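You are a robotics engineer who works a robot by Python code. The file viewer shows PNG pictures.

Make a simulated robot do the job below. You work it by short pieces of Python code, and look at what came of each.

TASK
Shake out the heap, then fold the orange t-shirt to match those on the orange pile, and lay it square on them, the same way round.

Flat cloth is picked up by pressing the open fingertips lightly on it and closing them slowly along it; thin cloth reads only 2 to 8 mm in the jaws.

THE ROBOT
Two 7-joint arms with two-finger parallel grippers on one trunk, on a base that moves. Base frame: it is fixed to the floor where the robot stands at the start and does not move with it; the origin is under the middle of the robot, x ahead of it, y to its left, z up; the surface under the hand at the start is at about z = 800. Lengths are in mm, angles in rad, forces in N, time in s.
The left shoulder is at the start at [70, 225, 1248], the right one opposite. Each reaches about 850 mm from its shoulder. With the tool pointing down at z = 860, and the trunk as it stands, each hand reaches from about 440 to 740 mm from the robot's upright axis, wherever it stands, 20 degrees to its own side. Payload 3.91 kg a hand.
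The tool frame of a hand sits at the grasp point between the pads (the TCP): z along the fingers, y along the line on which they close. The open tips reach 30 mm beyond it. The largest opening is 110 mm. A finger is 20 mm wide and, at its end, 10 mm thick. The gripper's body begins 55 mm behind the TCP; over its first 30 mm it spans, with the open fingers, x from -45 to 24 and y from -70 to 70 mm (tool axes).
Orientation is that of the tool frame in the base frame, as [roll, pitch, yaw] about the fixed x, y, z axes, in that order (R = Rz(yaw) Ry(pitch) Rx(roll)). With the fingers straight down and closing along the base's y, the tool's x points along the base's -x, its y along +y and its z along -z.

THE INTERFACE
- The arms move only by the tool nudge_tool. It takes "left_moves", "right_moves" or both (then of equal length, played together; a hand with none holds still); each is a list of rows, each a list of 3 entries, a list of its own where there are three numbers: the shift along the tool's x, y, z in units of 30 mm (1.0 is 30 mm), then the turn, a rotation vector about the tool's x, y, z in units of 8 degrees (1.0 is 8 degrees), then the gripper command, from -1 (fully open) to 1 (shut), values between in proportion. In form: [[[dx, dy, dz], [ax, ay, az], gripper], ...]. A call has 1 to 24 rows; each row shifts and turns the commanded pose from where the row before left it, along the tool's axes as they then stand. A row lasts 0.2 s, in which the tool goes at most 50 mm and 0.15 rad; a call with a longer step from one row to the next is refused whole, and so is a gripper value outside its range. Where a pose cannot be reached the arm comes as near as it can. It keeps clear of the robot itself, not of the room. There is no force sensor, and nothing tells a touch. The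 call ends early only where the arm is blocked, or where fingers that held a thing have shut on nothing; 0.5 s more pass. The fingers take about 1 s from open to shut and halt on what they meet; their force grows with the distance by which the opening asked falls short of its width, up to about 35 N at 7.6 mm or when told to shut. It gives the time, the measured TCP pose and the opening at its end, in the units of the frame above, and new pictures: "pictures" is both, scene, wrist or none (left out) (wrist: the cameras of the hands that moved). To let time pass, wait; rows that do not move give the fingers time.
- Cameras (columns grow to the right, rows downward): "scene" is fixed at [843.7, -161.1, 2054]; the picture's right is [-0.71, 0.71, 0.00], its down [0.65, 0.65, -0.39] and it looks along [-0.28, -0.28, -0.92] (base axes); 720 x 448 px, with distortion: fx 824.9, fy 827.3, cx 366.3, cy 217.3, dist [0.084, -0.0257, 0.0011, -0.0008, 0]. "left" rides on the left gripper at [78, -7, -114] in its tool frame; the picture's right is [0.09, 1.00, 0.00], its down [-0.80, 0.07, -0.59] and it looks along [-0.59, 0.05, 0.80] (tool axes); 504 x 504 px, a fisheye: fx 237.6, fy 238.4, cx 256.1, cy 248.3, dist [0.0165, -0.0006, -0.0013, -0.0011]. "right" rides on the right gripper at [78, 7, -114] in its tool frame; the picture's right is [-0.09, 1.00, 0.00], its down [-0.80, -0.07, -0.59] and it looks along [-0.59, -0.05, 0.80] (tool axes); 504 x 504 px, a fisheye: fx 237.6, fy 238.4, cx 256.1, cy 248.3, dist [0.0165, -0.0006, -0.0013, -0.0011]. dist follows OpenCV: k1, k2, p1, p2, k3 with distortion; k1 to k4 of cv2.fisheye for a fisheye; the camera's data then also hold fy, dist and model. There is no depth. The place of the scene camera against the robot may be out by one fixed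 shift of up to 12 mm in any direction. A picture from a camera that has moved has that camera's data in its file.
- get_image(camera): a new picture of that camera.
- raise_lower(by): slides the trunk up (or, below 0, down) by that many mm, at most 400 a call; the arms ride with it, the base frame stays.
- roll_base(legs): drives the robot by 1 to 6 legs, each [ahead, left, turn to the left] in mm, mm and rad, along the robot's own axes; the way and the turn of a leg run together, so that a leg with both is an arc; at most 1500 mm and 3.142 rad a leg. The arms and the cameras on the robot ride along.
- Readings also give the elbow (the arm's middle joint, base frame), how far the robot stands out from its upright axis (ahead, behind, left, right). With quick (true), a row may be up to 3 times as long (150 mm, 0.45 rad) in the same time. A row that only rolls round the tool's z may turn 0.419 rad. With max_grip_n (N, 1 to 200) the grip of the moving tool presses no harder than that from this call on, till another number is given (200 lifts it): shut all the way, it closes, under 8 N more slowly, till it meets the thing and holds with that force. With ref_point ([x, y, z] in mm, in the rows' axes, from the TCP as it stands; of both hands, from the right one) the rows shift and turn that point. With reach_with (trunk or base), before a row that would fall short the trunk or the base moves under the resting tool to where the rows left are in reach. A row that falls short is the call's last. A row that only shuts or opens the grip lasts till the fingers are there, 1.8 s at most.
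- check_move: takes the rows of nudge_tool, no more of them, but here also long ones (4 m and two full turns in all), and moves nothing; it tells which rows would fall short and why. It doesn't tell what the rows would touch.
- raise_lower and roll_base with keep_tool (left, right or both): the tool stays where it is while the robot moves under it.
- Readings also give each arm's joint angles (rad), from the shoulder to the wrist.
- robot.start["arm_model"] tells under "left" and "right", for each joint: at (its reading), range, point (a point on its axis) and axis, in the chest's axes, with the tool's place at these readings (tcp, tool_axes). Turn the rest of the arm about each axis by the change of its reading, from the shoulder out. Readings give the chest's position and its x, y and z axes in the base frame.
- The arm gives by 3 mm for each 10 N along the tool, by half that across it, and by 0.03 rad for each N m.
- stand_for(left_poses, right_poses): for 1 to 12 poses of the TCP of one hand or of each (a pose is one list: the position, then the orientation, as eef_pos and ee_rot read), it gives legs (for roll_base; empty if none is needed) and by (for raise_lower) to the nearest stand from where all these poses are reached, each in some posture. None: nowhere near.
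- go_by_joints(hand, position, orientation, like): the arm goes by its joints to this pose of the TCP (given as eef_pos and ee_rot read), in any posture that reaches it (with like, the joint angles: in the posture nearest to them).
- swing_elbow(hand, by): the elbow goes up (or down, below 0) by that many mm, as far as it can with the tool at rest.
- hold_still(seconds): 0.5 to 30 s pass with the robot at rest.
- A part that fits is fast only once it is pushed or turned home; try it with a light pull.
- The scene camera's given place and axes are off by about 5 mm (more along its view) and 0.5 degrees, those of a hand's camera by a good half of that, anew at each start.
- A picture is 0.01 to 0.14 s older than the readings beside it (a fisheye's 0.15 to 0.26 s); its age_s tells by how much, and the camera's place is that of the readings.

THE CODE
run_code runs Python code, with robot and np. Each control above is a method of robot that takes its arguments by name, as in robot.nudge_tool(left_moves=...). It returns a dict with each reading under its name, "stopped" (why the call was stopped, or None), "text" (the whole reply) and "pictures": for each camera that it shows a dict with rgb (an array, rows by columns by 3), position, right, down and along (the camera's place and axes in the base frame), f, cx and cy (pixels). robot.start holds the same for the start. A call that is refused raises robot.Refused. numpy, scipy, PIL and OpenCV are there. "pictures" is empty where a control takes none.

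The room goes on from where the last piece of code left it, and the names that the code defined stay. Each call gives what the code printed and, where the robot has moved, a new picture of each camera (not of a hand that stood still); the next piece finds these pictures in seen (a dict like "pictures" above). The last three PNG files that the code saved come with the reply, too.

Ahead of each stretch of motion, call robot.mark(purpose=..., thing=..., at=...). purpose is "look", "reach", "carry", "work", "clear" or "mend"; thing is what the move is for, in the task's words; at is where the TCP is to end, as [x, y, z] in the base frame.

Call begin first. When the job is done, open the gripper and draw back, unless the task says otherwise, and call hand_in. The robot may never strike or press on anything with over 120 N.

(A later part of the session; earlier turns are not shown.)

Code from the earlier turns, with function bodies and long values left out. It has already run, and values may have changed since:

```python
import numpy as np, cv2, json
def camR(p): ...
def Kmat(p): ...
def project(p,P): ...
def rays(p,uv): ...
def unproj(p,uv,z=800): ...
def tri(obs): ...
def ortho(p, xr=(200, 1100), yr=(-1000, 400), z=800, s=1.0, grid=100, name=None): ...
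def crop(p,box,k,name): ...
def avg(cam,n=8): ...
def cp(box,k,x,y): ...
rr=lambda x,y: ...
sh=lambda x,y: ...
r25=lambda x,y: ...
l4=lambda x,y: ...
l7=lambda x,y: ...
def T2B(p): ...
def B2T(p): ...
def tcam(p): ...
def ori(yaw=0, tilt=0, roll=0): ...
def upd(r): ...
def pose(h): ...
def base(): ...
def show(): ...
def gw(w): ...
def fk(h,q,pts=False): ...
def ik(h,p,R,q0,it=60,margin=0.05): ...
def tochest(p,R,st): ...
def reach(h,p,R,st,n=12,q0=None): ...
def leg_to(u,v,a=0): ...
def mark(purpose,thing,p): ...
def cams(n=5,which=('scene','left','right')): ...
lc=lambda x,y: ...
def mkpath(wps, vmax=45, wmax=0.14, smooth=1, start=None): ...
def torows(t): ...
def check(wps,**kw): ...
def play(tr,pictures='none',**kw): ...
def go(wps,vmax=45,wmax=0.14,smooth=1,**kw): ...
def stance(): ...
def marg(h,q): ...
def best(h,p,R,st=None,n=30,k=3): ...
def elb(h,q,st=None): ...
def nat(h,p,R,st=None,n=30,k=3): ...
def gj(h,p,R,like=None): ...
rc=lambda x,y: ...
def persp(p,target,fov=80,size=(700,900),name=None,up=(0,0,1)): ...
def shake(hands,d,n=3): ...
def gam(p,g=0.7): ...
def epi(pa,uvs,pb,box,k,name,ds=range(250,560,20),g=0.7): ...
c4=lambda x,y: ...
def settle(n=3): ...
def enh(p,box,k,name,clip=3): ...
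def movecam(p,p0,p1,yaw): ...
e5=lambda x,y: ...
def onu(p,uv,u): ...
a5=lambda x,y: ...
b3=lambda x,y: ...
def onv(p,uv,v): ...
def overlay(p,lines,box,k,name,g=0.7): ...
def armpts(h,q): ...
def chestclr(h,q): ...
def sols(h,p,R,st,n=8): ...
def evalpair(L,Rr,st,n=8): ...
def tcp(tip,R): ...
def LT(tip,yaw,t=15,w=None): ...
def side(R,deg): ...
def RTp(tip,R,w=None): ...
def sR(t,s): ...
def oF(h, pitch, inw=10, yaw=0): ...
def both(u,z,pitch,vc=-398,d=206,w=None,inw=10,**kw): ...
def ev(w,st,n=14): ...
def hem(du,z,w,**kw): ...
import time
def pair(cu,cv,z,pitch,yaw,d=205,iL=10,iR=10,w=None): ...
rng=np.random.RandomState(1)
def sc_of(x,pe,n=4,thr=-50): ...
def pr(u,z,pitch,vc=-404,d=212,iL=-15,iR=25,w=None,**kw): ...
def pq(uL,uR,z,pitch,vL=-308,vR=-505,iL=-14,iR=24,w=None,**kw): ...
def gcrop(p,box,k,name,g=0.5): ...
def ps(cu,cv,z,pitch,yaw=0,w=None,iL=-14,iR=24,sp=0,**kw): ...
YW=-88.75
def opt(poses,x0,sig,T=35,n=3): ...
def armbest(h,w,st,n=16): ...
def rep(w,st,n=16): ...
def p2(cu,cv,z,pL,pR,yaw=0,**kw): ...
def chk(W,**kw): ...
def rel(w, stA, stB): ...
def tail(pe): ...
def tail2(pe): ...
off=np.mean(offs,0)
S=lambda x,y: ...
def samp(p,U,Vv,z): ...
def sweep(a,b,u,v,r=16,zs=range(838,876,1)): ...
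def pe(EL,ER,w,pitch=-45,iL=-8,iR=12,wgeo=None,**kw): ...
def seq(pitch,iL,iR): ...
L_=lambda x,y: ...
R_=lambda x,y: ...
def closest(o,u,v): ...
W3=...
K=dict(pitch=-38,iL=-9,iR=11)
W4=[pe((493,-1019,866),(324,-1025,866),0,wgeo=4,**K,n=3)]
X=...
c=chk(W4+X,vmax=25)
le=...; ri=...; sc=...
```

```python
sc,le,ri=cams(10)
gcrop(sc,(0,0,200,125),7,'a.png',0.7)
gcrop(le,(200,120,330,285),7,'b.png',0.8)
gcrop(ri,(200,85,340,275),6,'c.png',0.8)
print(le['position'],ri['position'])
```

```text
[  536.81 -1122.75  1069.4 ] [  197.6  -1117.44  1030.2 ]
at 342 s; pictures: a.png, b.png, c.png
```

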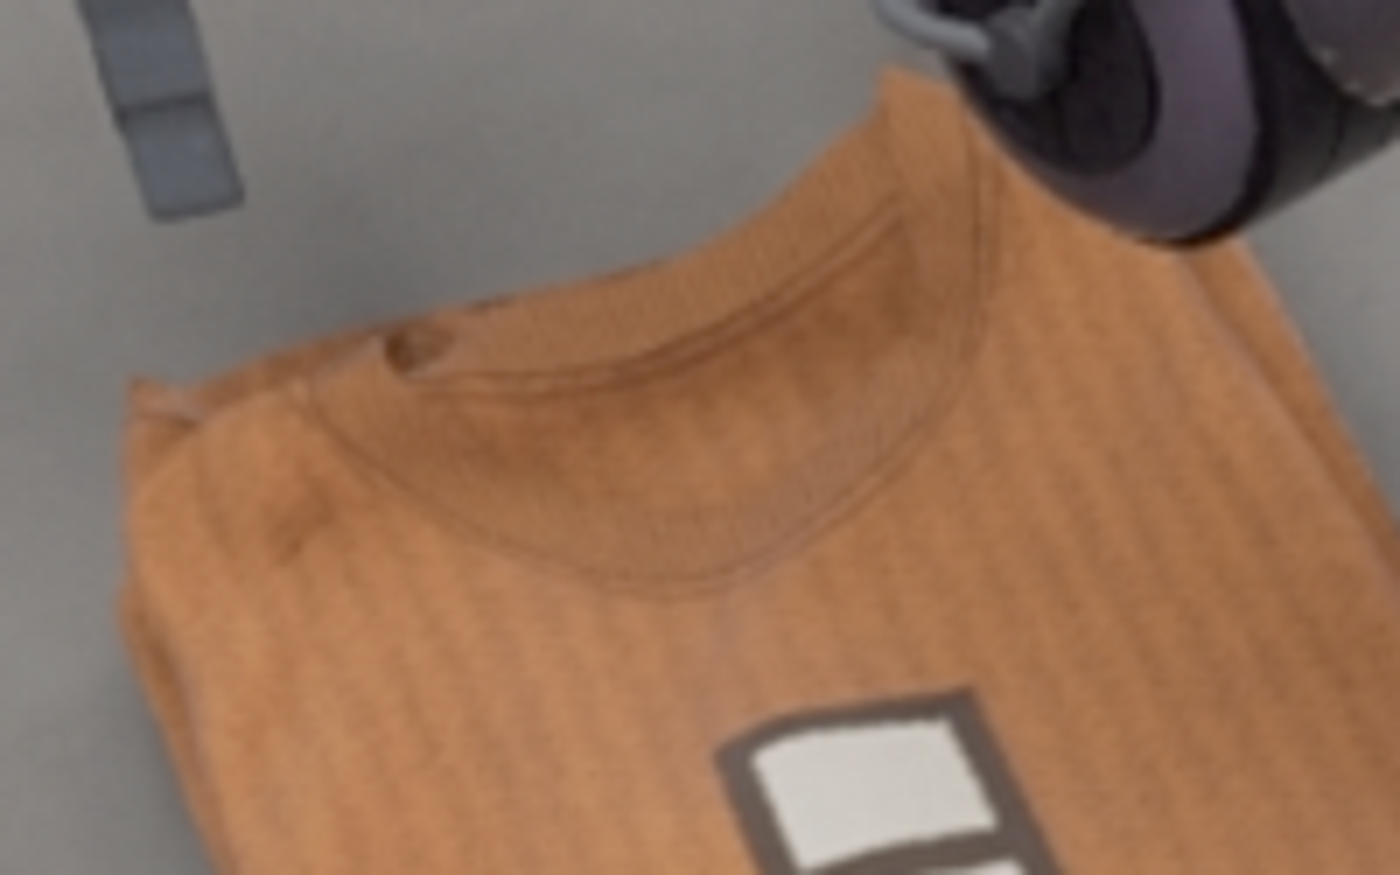

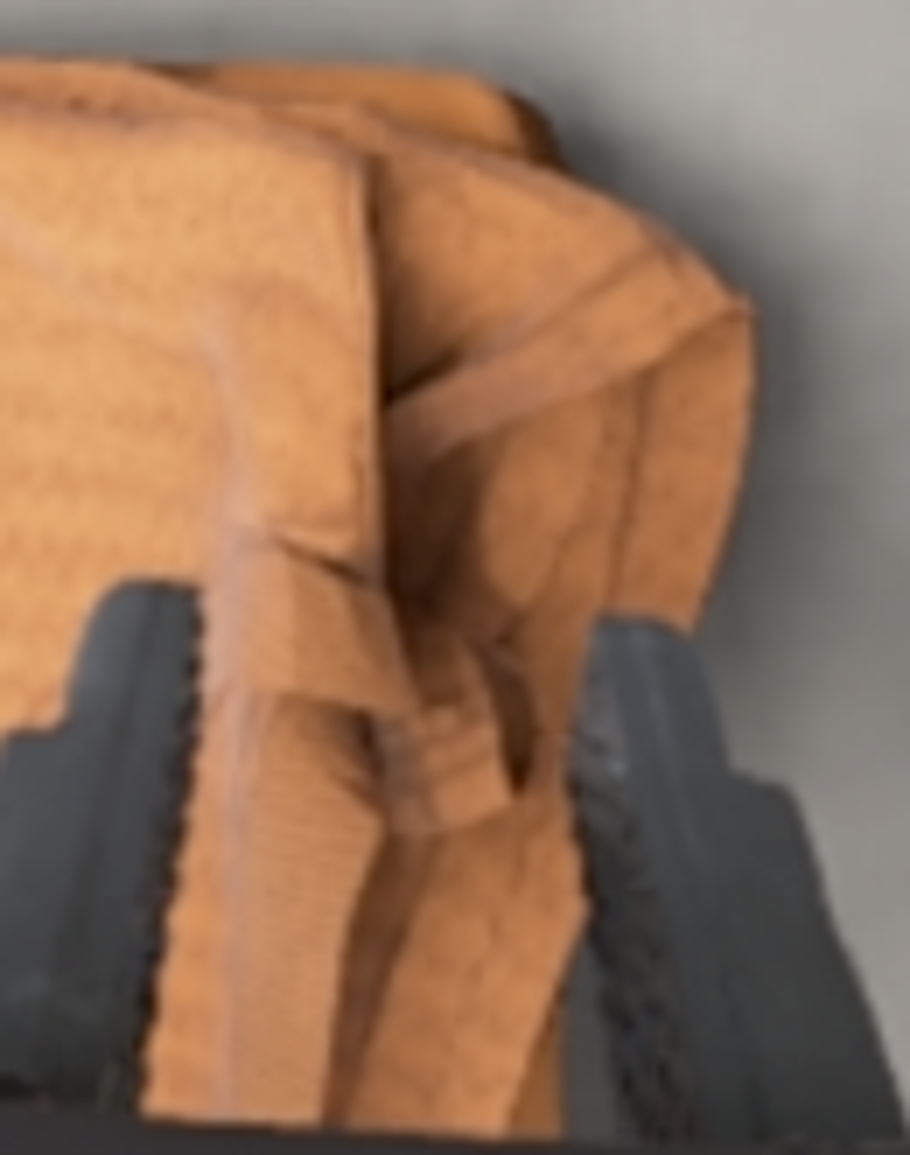

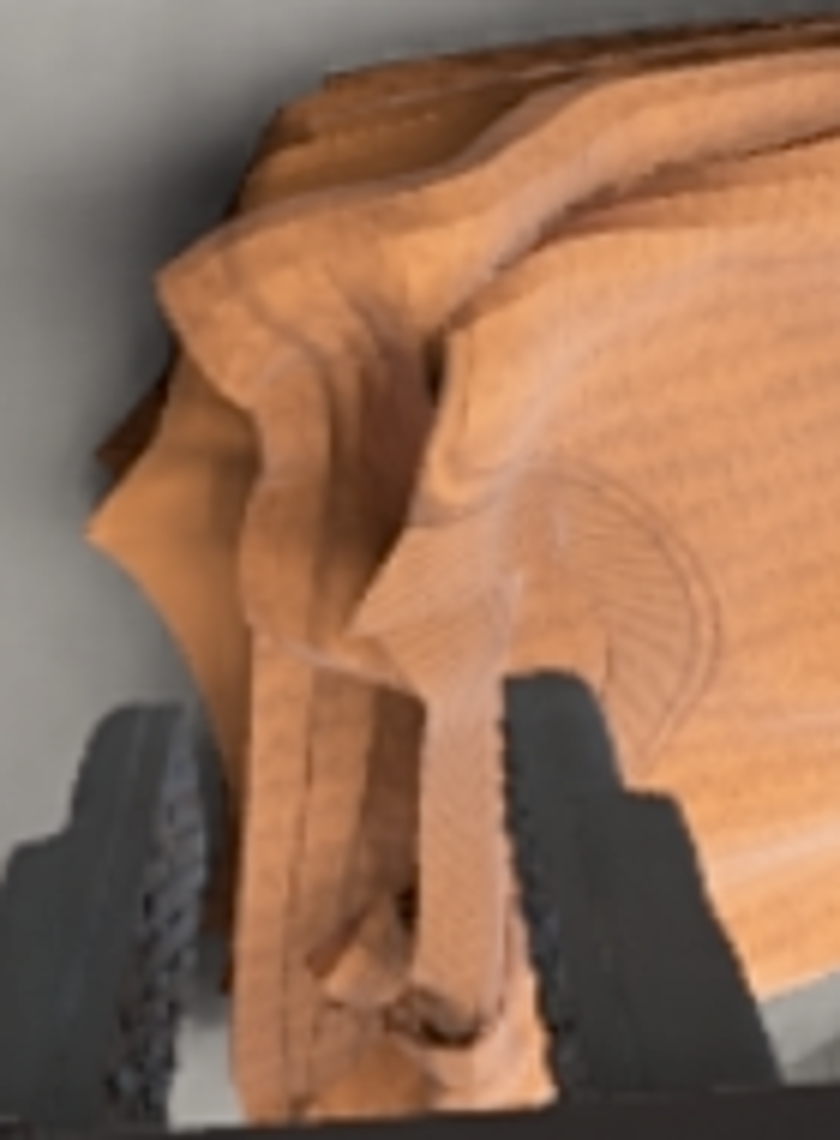

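```python
sc2=dict(sc);sc2['position']=sc['position']+off
S=lambda x,y:(sc2,((x+.5)/7-.5,(y+.5)/7-.5))
L_=lambda x,y:(le,(200+(x+.5)/7-.5,120+(y+.5)/7-.5))
R_=lambda x,y:(ri,(200+(x+.5)/6-.5,85+(y+.5)/6-.5))
for nm,o in dict(farcollar=[S(385,338),L_(420,712)],farneck=[S(300,390),L_(378,585)],farsh=[S(140,495),L_(362,160)],farhem=[S(135,380),L_(750,305)],
   nearcollar=[S(885,68),R_(350,630)],nearneck=[S(965,100),R_(412,525)],frontneck=[S(690,597),R_(718,640)],farflapin=[L_(510,800),R_(312,968)],printTR=[S(970,688),(ri,(350,199))]).items():
    X_,e=tri(o);print(nm,X_.round(),e)
for nm,o in dict(nearhem=R_(158,280),nearsh=R_(448,330),hem_n2=R_(250,410),hem_n3=R_(245,600),hem_mid=R_(245,800)).items():
    print(nm,[unproj(o[0],o[1],z)[0].round() for z in (842,855,868)])
for u,v in ((415,-770),(415,-800),(415,-830),(415,-860),(415,-890),(345,-975),(400,-1012),(360,-770),(460,-770)):
    zs=range(838,895)
    print(u,v,'sc-ri',sweep(sc2,ri,u,v,zs=zs),'sc-le',sweep(sc2,le,u,v,zs=zs),'le-ri',sweep(le,ri,u,v,zs=zs))
persp(ri,(400,-950,850),fov=75,size=(1200,800),name='c.png')
```

```text
farcollar [  468. -1040.   866.] [0.8, 0.8]
farneck [  488. -1033.   870.] [3.4, 3.4]
farsh [  537. -1023.   866.] [3.1, 3.1]
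farhem [  528. -1072.   844.] [0.1, 0.1]
nearcollar [  335. -1048.   880.] [0.5, 0.5]
nearneck [  322. -1035.   876.] [1.5, 1.5]
frontneck [ 421. -943.  847.] [12.0, 12.0]
farflapin [  452. -1050.   851.] [0.4, 0.4]
printTR [ 396. -899.  869.] [19.7, 19.7]
nearhem [array([  290., -1057.,   842.]), array([  283., -1061.,   855.]), array([  277., -1065.,   868.])]
nearsh [array([  313., -1008.,   842.]), array([  305., -1016.,   855.]), array([  297., -1023.,   868.])]
hem_n2 [array([  317., -1045.,   842.]), array([  309., -1050.,   855.]), array([  300., -1055.,   868.])]
hem_n3 [array([  354., -1051.,   842.]), array([  343., -1055.,   855.]), array([  333., -1060.,   868.])]
hem_mid [array([  402., -1057.,   842.]), array([  388., -1061.,   855.]), array([  374., -1065.,   868.])]
415 -770 sc-ri (884, np.float64(0.69)) sc-le (867, np.float64(0.61)) le-ri (838, np.float64(0.66))
415 -800 sc-ri (869, np.float64(0.69)) sc-le (870, np.float64(0.78)) le-ri (866, np.float64(0.39))
415 -830 sc-ri (875, np.float64(0.55)) sc-le (876, np.float64(0.6)) le-ri (875, np.float64(0.8))
415 -860 sc-ri (875, np.float64(0.38)) sc-le (877, np.float64(0.56)) le-ri (875, np.float64(0.81))
415 -890 sc-ri (869, np.float64(0.24)) sc-le (870, np.float64(0.35)) le-ri (866, np.float64(0.81))
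345 -975 sc-ri (853, np.float64(0.74)) sc-le (892, np.float64(0.33)) le-ri (869, np.float64(0.19))
400 -1012 sc-ri (864, np.float64(0.69)) sc-le (839, np.float64(0.51)) le-ri (840, np.float64(0.15))
360 -770 sc-ri (868, np.float64(0.7)) sc-le (870, np.float64(0.65)) le-ri (869, np.float64(0.62))
460 -770 sc-ri (871, np.float64(0.27)) sc-le (874, np.float64(0.49)) le-ri (850, np.float64(0.22))
at 342 s; pictures: c.png
```

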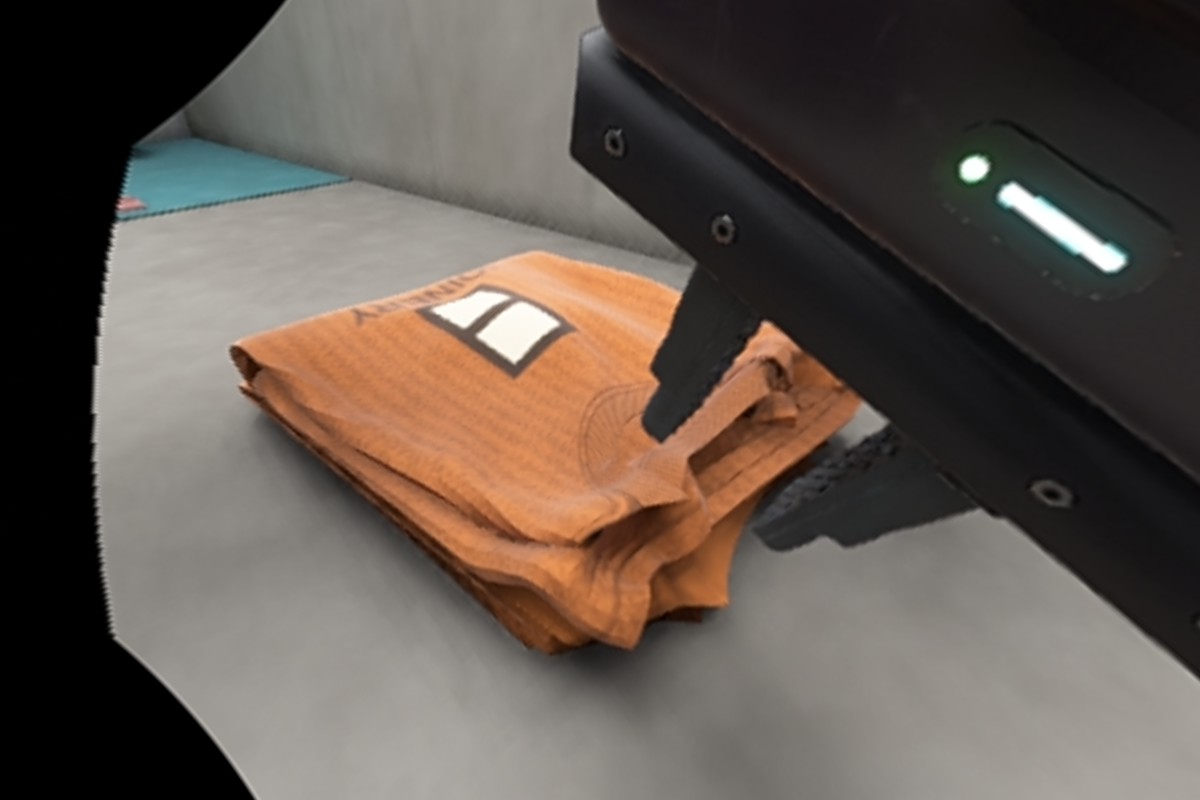

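```python
def pf(v,z,pitch,iL,iR,d=180,w=None,cu=411):
    return pair(cu,v,z,pitch,YW,d,iL,iR,w)
res=[];t=time.time();N=0
while time.time()-t<70:
    x=(rng.uniform(-220,-80),rng.uniform(-560,-130),rng.uniform(-70,-25),rng.uniform(1150,1400),rng.uniform(-30,0),rng.uniform(10,35));N+=1
    s1=ev(pf(-775,852,70,x[4],x[5]),x[:4],n=4)
    if s1[0]<10:continue
    s2=ev(pf(-690,865,68,x[4],x[5]),x[:4],n=4)
    if s2[0]>10:res.append((min(s1[0],s2[0]),np.round(x),s1[1:],s2[1:]))
print(N,len(res))
for r_ in sorted(res,key=lambda a:-a[0])[:14]:print(r_)
```

```text
1084 176
(87.75, array([ -91., -176.,  -54., 1179.,  -15.,   30.]), (90.17, 118.69, 0.81, 0.65), (87.75, 118.59, 0.85, 0.61))
(82.52, array([-156., -256.,  -45., 1178.,  -19.,   33.]), (99.79, 114.16, 0.76, 0.6), (84.3, 114.17, 1.04, 0.55))
(80.7, array([-135., -278.,  -45., 1189.,  -28.,   33.]), (87.55, 87.43, 0.81, 0.66), (93.29, 87.25, 0.75, 0.54))
(80.54, array([-137., -183.,  -53., 1174.,  -25.,   32.]), (80.82, 97.44, 0.66, 0.56), (87.78, 97.49, 0.96, 0.54))
(76.89, array([ -83., -201.,  -53., 1246.,  -15.,   31.]), (86.92, 119.8, 0.66, 0.61), (76.89, 119.54, 0.76, 0.57))
(72.76, array([ -81., -247.,  -51., 1211.,   -6.,   28.]), (97.43, 131.28, 0.81, 0.49), (90.09, 130.99, 0.65, 0.53))
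(63.31, array([-109., -336.,  -46., 1234.,   -7.,   34.]), (78.01, 137.94, 1.05, 0.5), (77.12, 137.87, 0.94, 0.42))
(62.27, array([-147., -239.,  -54., 1163.,  -15.,   33.]), (78.52, 122.48, 0.98, 0.48), (78.68, 122.48, 0.48, 0.42))
(61.66, array([-153., -275.,  -41., 1225.,  -14.,   34.]), (83.07, 123.52, 0.41, 0.54), (92.59, 123.55, 0.89, 0.56))
(59.79, array([-131., -259.,  -48., 1185.,  -25.,   19.]), (79.07, 63.67, 0.84, 0.5), (69.7, 63.49, 0.66, 0.4))
(57.49, array([ -80., -190.,  -54., 1244.,   -1.,   24.]), (77.56, 132.7, 0.38, 0.53), (74.28, 132.87, 1.03, 0.5))
(54.66, array([-152., -313.,  -36., 1236.,  -13.,   27.]), (78.92, 116.35, 0.36, 0.57), (83.54, 116.42, 0.85, 0.39))
(53.68, array([-121., -291.,  -36., 1225.,   -9.,   27.]), (80.84, 124.18, 0.47, 0.55), (100.07, 124.1, 0.92, 0.36))
(51.29, array([ -96., -286.,  -58., 1213.,  -15.,   34.]), (78.96, 122.69, 0.64, 0.34), (57.86, 122.78, 0.91, 0.37))
at 342 s; pictures: none, as the robot has not moved
```

```python
K=dict(pitch=-38,iL=-11,iR=14)
W=[pe((489,-1056,882),(328,-1062,886),24,**K),pe((489,-1044,858),(328,-1052,867),24,**K,n=2),pe((489,-1023,857),(328,-1030,866),24,**K,n=3),pe((489,-1021,869),(328,-1028,876),24,**K,n=2)]
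P=[pe((489,-1050,885),(328,-1056,888),0,wgeo=4,**K),pe((489,-1074,872),(328,-1080,874),0,wgeo=4,pitch=-36,iL=-12,iR=14),pe((489,-1095,895),(326,-1100,895),30,wgeo=4,pitch=-28,iL=-13,iR=16),pe((485,-1085,950),(315,-1092,950),30,wgeo=4,pitch=-20,iL=-13,iR=18)]
c=chk(W+P,vmax=30);print(c)
c0=chk(W+P[:2],vmax=30);print(c0)
if 'fall short' not in c0[1]:
    mark('mend','shoulders of the orange t-shirt',W[-1]['left'][0])
    go(W,vmax=22,wmax=0.1,smooth=0)
    settle();show()
    sc,le,ri=cams(6)
    persp(ri,(328,-1030,875),fov=45,size=(900,700),name='c.png');persp(le,(489,-1022,870),fov=45,size=(900,700),name='b.png')
```

```text
(16, 'every row is in reach')
(12, 'left hand would fall short: row 12 (row 12: the arm is stretched; short by 6.0 mm and 0.017 rad; the last pose is in reach with the trunk moved by -150.0 mm; with reach_with the robot looks for a place from which the rows are in r')
at 342 s; pictures: scene
```

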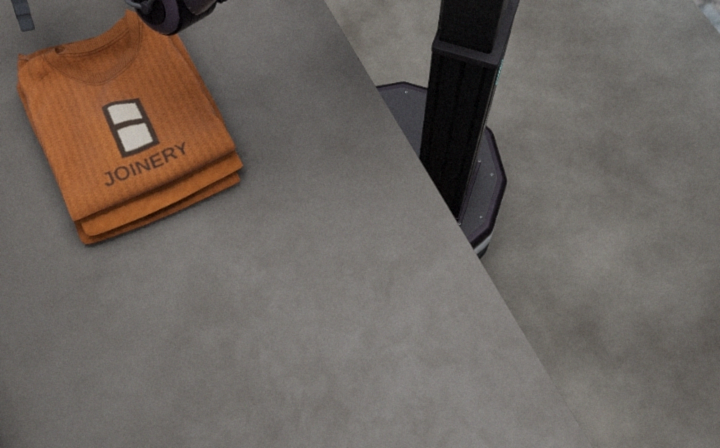

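```python
mark('mend','shoulders of the orange t-shirt',W[-1]['left'][0])
r=upd(robot.raise_lower(by=-34))
c=chk(W+P,vmax=30);print(c)
c0=chk(W+P[:2],vmax=30);print(c0)
if 'fall short' not in c0[1]:
    go(W,vmax=22,wmax=0.1,smooth=0)
    settle();show()
    sc,le,ri=cams(6)
    persp(ri,(328,-1030,875),fov=45,size=(900,700),name='c.png');persp(le,(489,-1022,870),fov=45,size=(900,700),name='b.png')
```

```text
(16, 'every row is in reach')
(12, 'every row is in reach')
left 10 rows; err [ 1.3 -0.5 -1. ] 0.005 w 23.9
right 10 rows; err [1.4 0.4 0.1] 0.002 w 24.3
left [  484.8 -1030.3   898.6] z [ 0.18  0.61 -0.77] y [ 0.02 -0.79 -0.62] w 23.9 q [ 0.67  0.19 -0.54  0.91 -0.1  -1.94 -2.06] elb [ 280. -829. 1110.]
right [  322.3 -1036.2   906.4] z [ 0.23  0.6  -0.76] y [-0.02  0.79  0.62] w 24.3 q [ 1.29  0.02 -1.92  1.09 -0.67  0.45  2.02] elb [   -5. -1231.  1244.]
base [-100.9 -825.   -45.8] chest z 1332.9 clock 345.7 stopped None
at 346 s; pictures: scene, right, left, c.png, b.png
```

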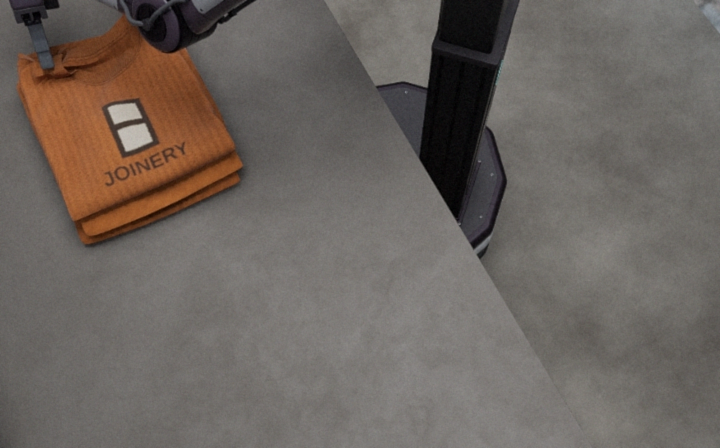

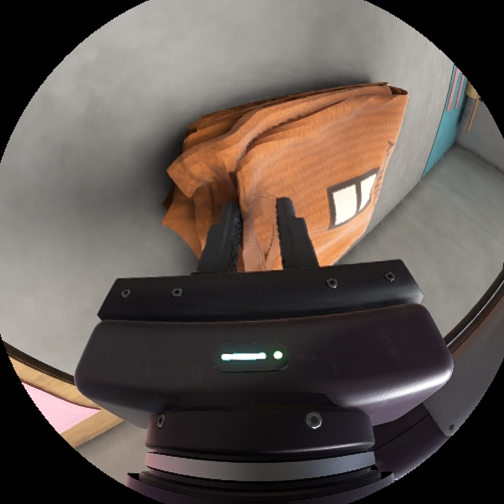

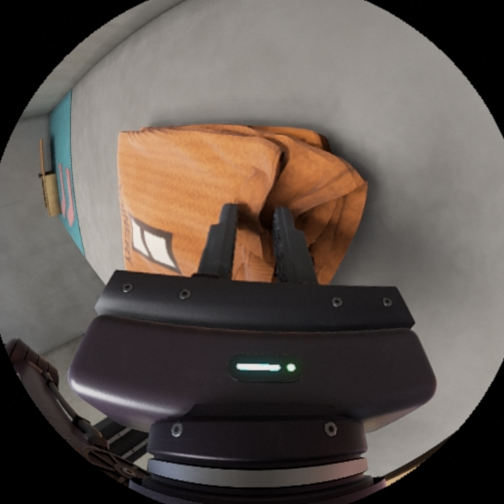

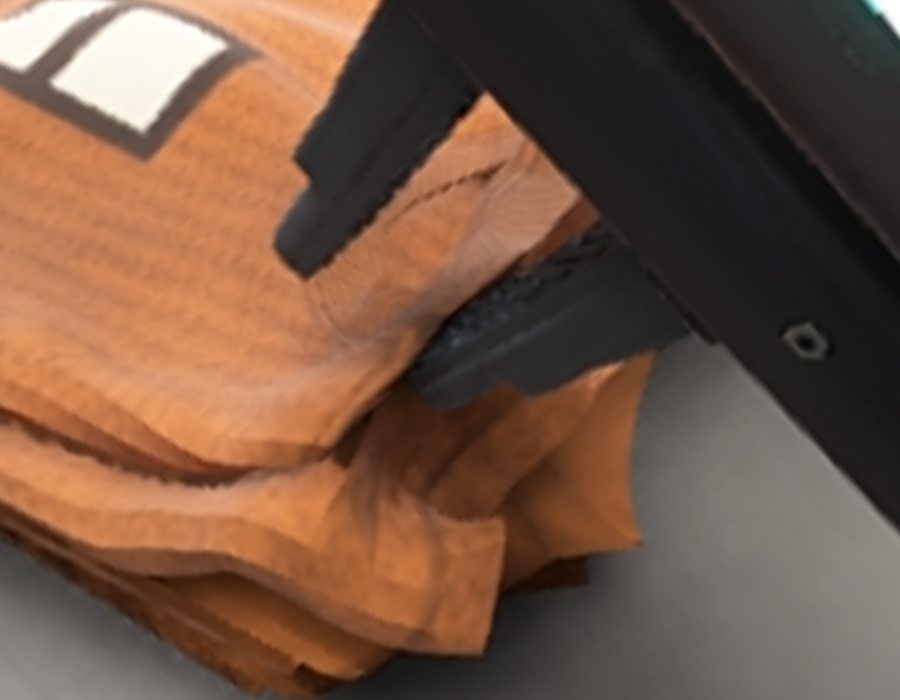

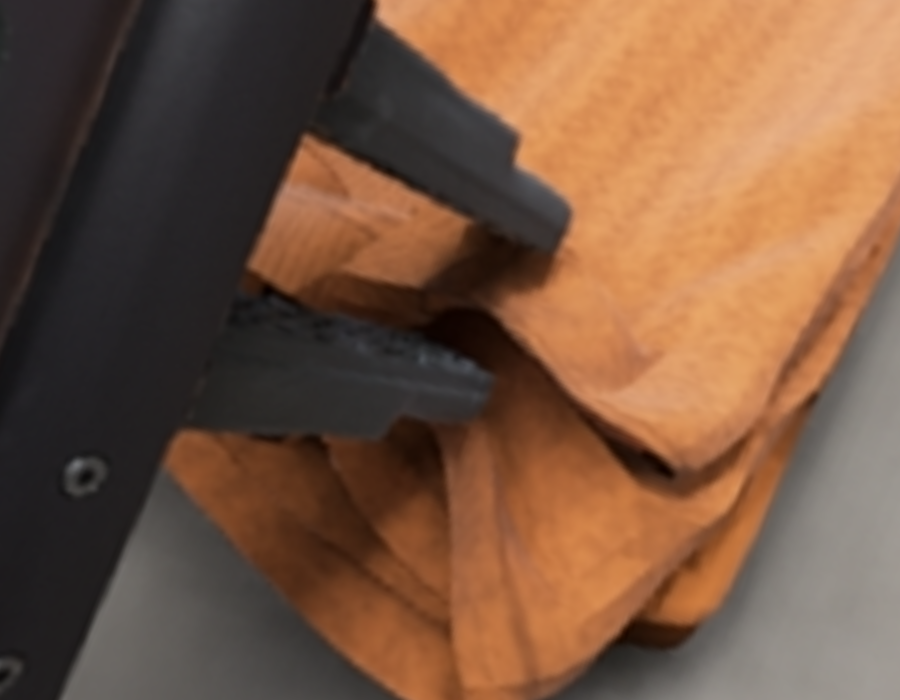

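```python
EL=(489,-1016,866);ER=(328,-1025,873)
W3=[pe(EL,ER,17,wgeo=24,**K),pe(EL,ER,10,wgeo=17,**K),pe(EL,ER,0,wgeo=10,**K),pe(EL,ER,0,wgeo=4,**K),pe(EL,ER,0,wgeo=4,**K,n=2),
    pe((489,-1034,884),(328,-1043,888),0,wgeo=4,**K,n=3)]
play(mkpath(W3,vmax=15,wmax=0.1,smooth=0))
settle();show()
sc,le,ri=cams(6)
persp(ri,(328,-1035,875),fov=55,size=(900,700),name='c.png');persp(le,(489,-1030,870),fov=55,size=(900,700),name='b.png')
ortho(sc,(200,620),(-1120,-620),z=850,s=2,grid=50,name='o1.png')
```

```text
left 9 rows; err [-0.4 -0.1  0.6] 0.006 w 2.3
right 9 rows; err [-0.9  0.4 -0.6] 0.002 w 2.7
left [  483.2 -1050.8   909. ] z [ 0.18  0.61 -0.77] y [ 0.01 -0.79 -0.62] w 2.3 q [ 0.73  0.14 -0.54  0.84 -0.1  -1.95 -2.06] elb [ 281. -849. 1120.]
right [  320.2 -1059.1   911.6] z [ 0.23  0.6  -0.76] y [-0.02  0.79  0.62] w 2.7 q [ 1.33  0.05 -1.95  1.09 -0.66  0.5   2.02] elb [   -9. -1239.  1252.]
base [-100.9 -825.   -45.8] chest z 1331.9 clock 347.9 stopped None
at 348 s; pictures: scene, right, left, c.png, b.png, o1.png
```

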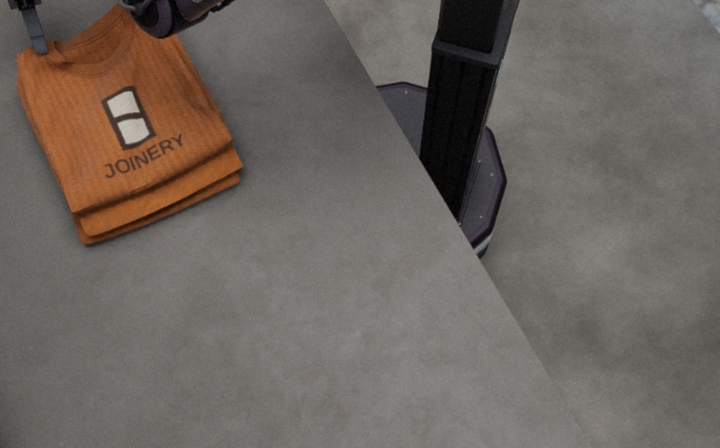

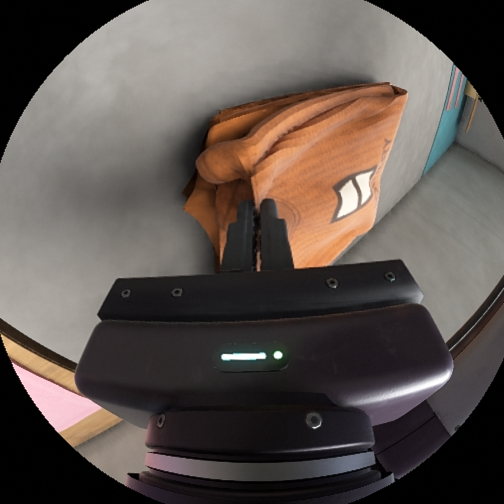

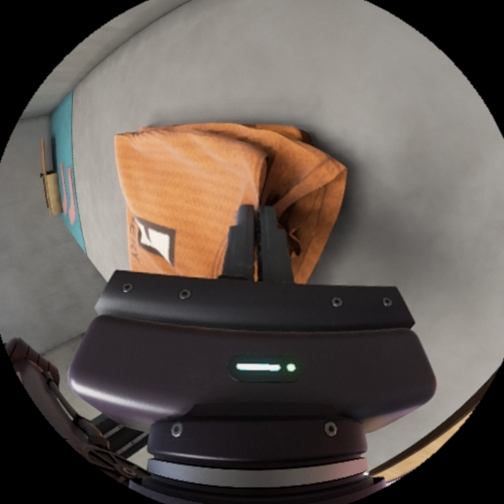

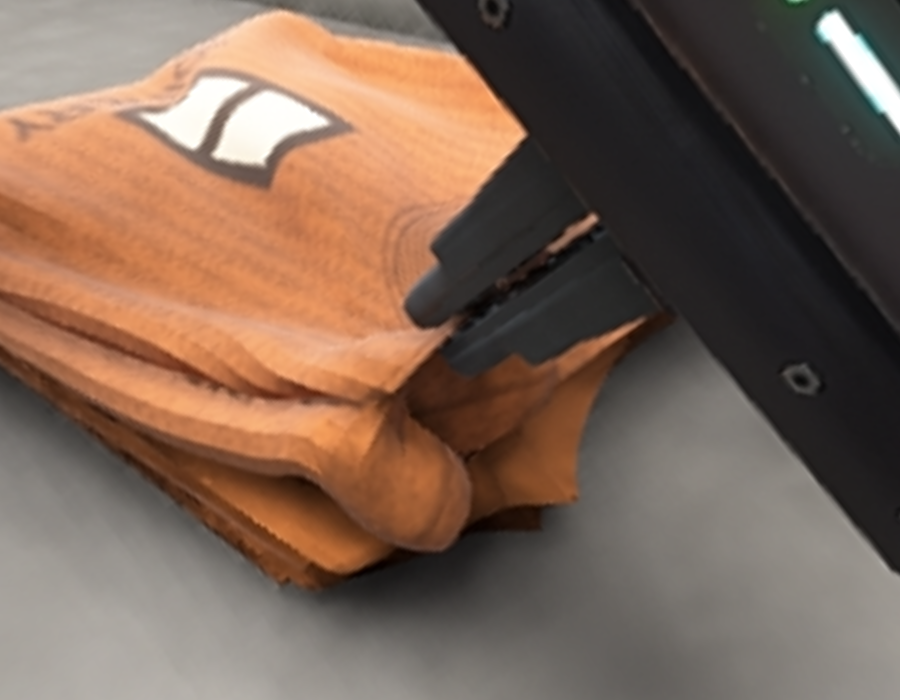

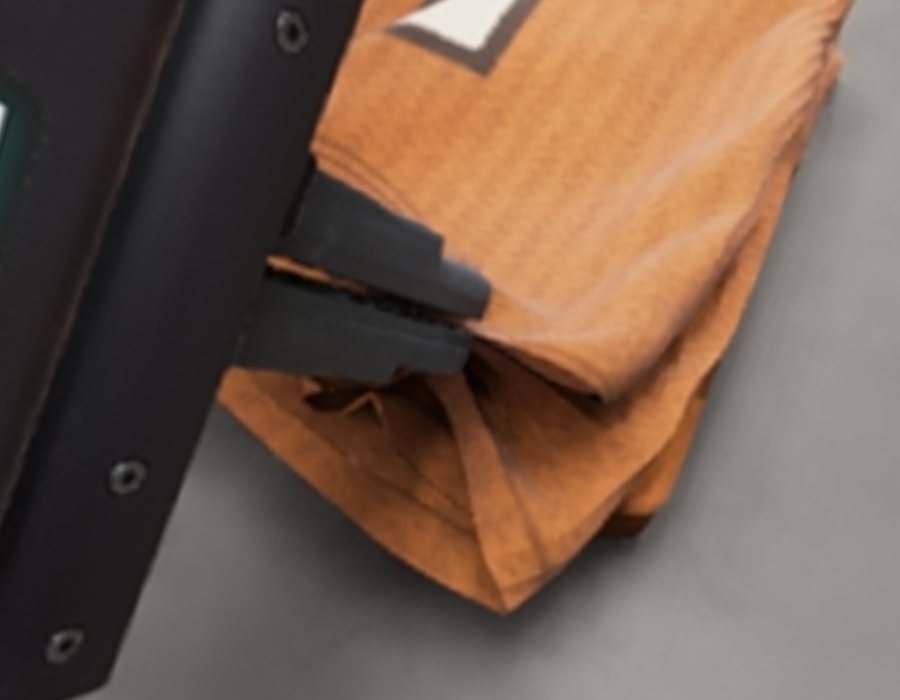

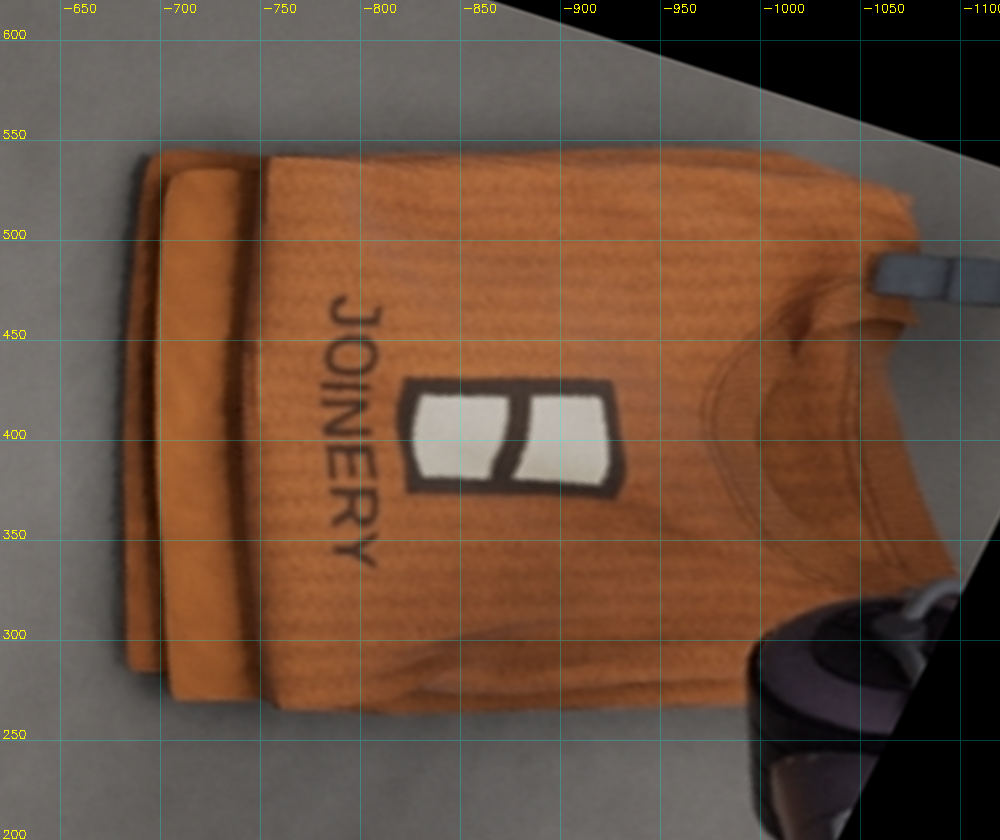

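```python
ortho(le,(200,620),(-1140,-640),z=844,s=2,grid=50,name='o2.png')
ortho(ri,(200,620),(-1140,-640),z=848,s=2,grid=50,name='o3.png')
gcrop(sc,(40,80,260,260),6,'a.png',0.8)
```

```text
at 348 s; pictures: o2.png, o3.png, a.png
```

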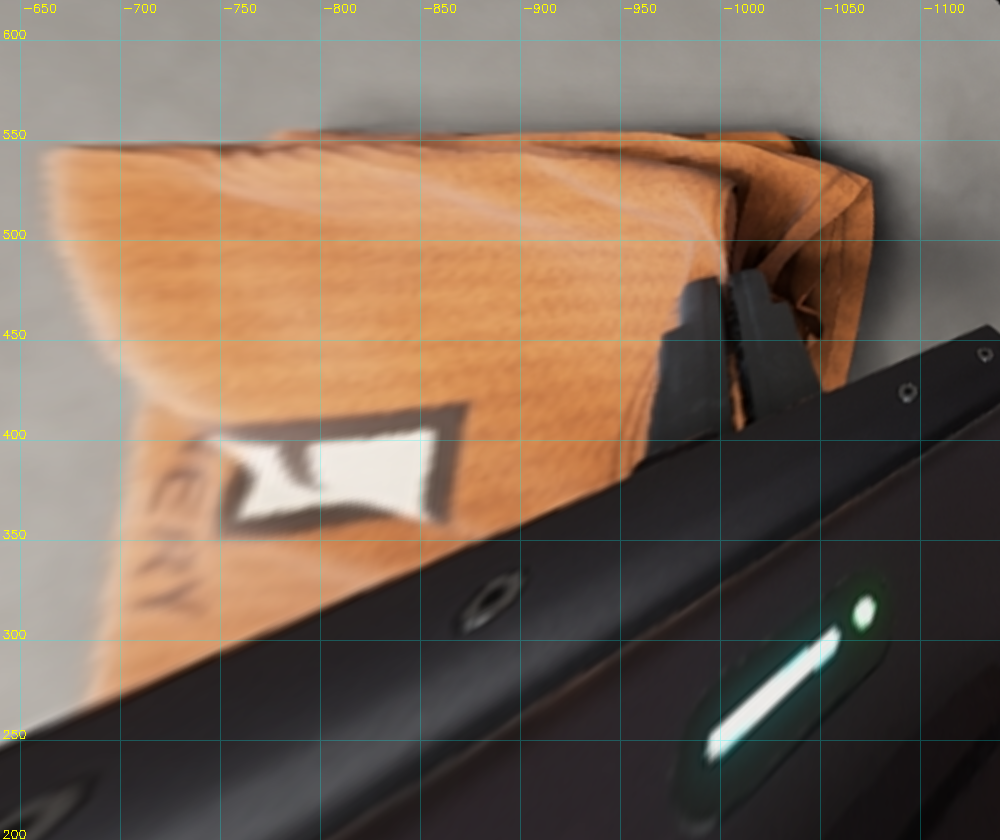

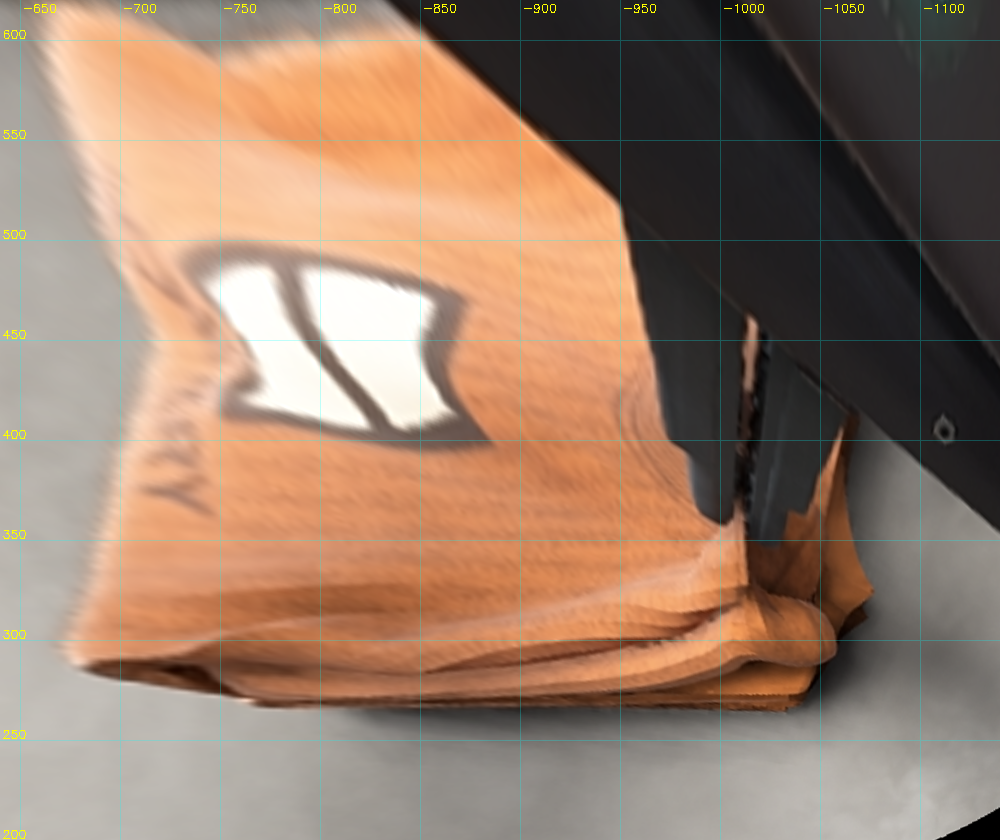

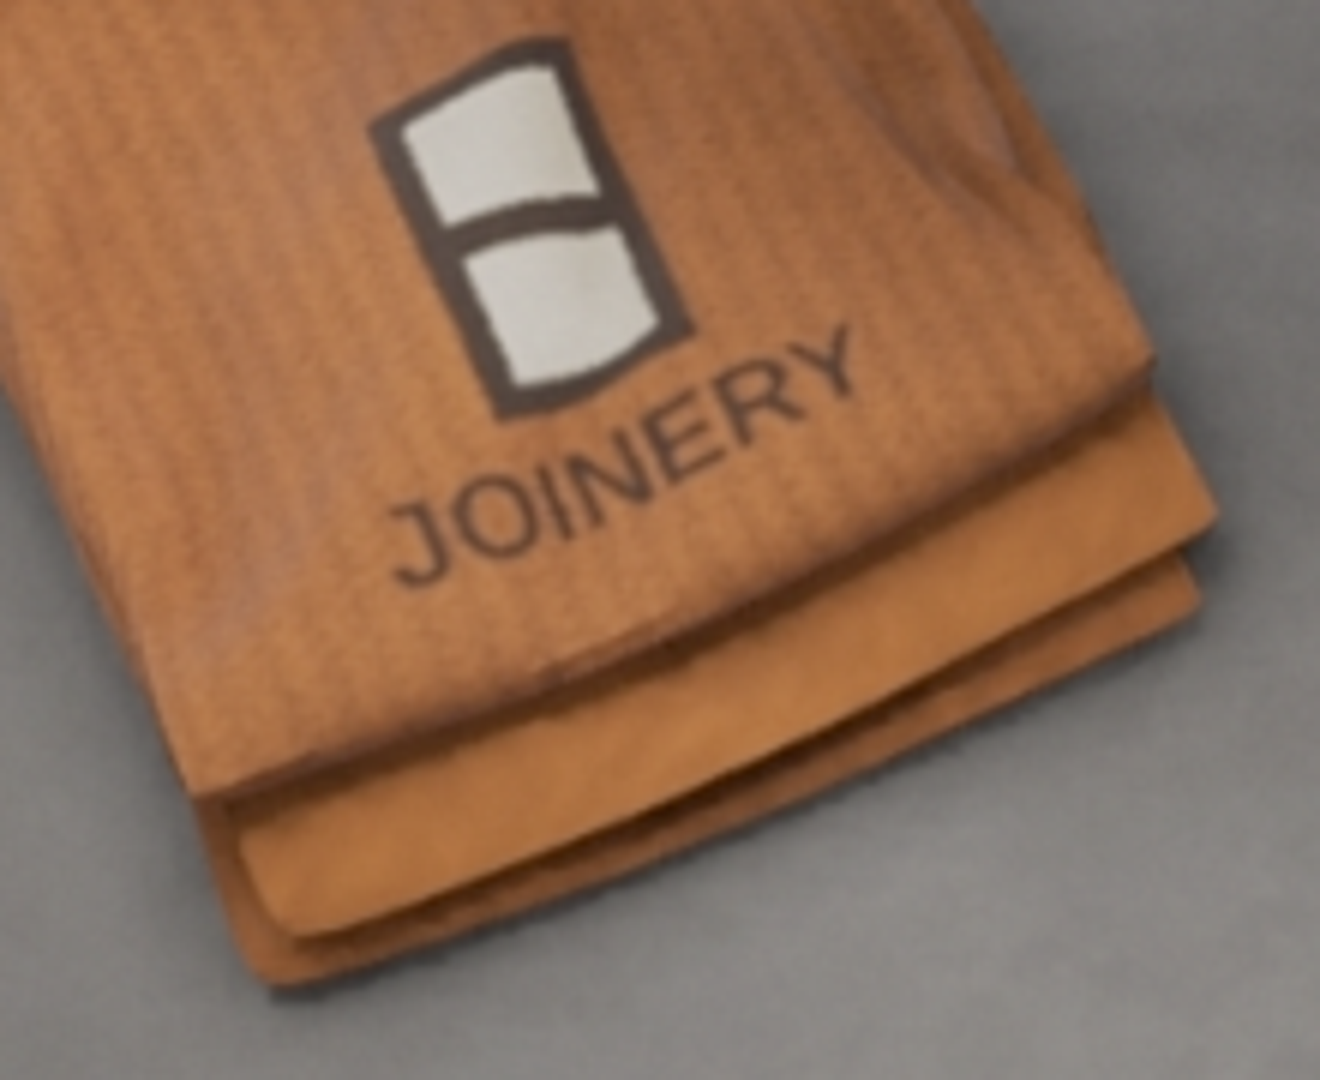

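```python
W4=[pe((490,-1055,882),(326,-1061,885),0,wgeo=4,pitch=-37,iL=-11,iR=14),pe((491,-1072,874),(324,-1075,876),0,wgeo=4,pitch=-36,iL=-12,iR=14)]
c=chk(W4,vmax=20);print(c)
if 'fall short' not in c[1]:
    go(W4,vmax=9,smooth=0)
    settle();show()
    sc,le,ri=cams(6)
    ortho(sc,(200,620),(-1140,-640),z=850,s=2,grid=50,name='o1.png')
    ortho(le,(200,620),(-1140,-640),z=844,s=2,grid=50,name='o2.png')
    ortho(ri,(200,620),(-1140,-640),z=848,s=2,grid=50,name='o3.png')
```

```text
(3, 'every row is in reach')
left 6 rows; err [ 1.2 -0.8 -0.8] 0.007 w 2.3
right 6 rows; err [ 0.5 -0.5  0.3] 0.003 w 2.7
left [  486.3 -1088.6   898.1] z [ 0.2   0.58 -0.79] y [ 0.02 -0.81 -0.59] w 2.3 q [ 0.87  0.03 -0.58  0.55 -0.08 -1.8  -2.03] elb [ 276. -893. 1151.]
right [  317.6 -1091.1   901. ] z [ 0.23  0.58 -0.79] y [-0.02  0.81  0.59] w 2.7 q [ 1.33  0.06 -1.98  1.03 -0.67  0.53  1.97] elb [  -10. -1241.  1253.]
base [-100.9 -825.   -45.8] chest z 1331.9 clock 349.8 stopped None
at 350 s; pictures: scene, right, left, o1.png, o2.png, o3.png
```

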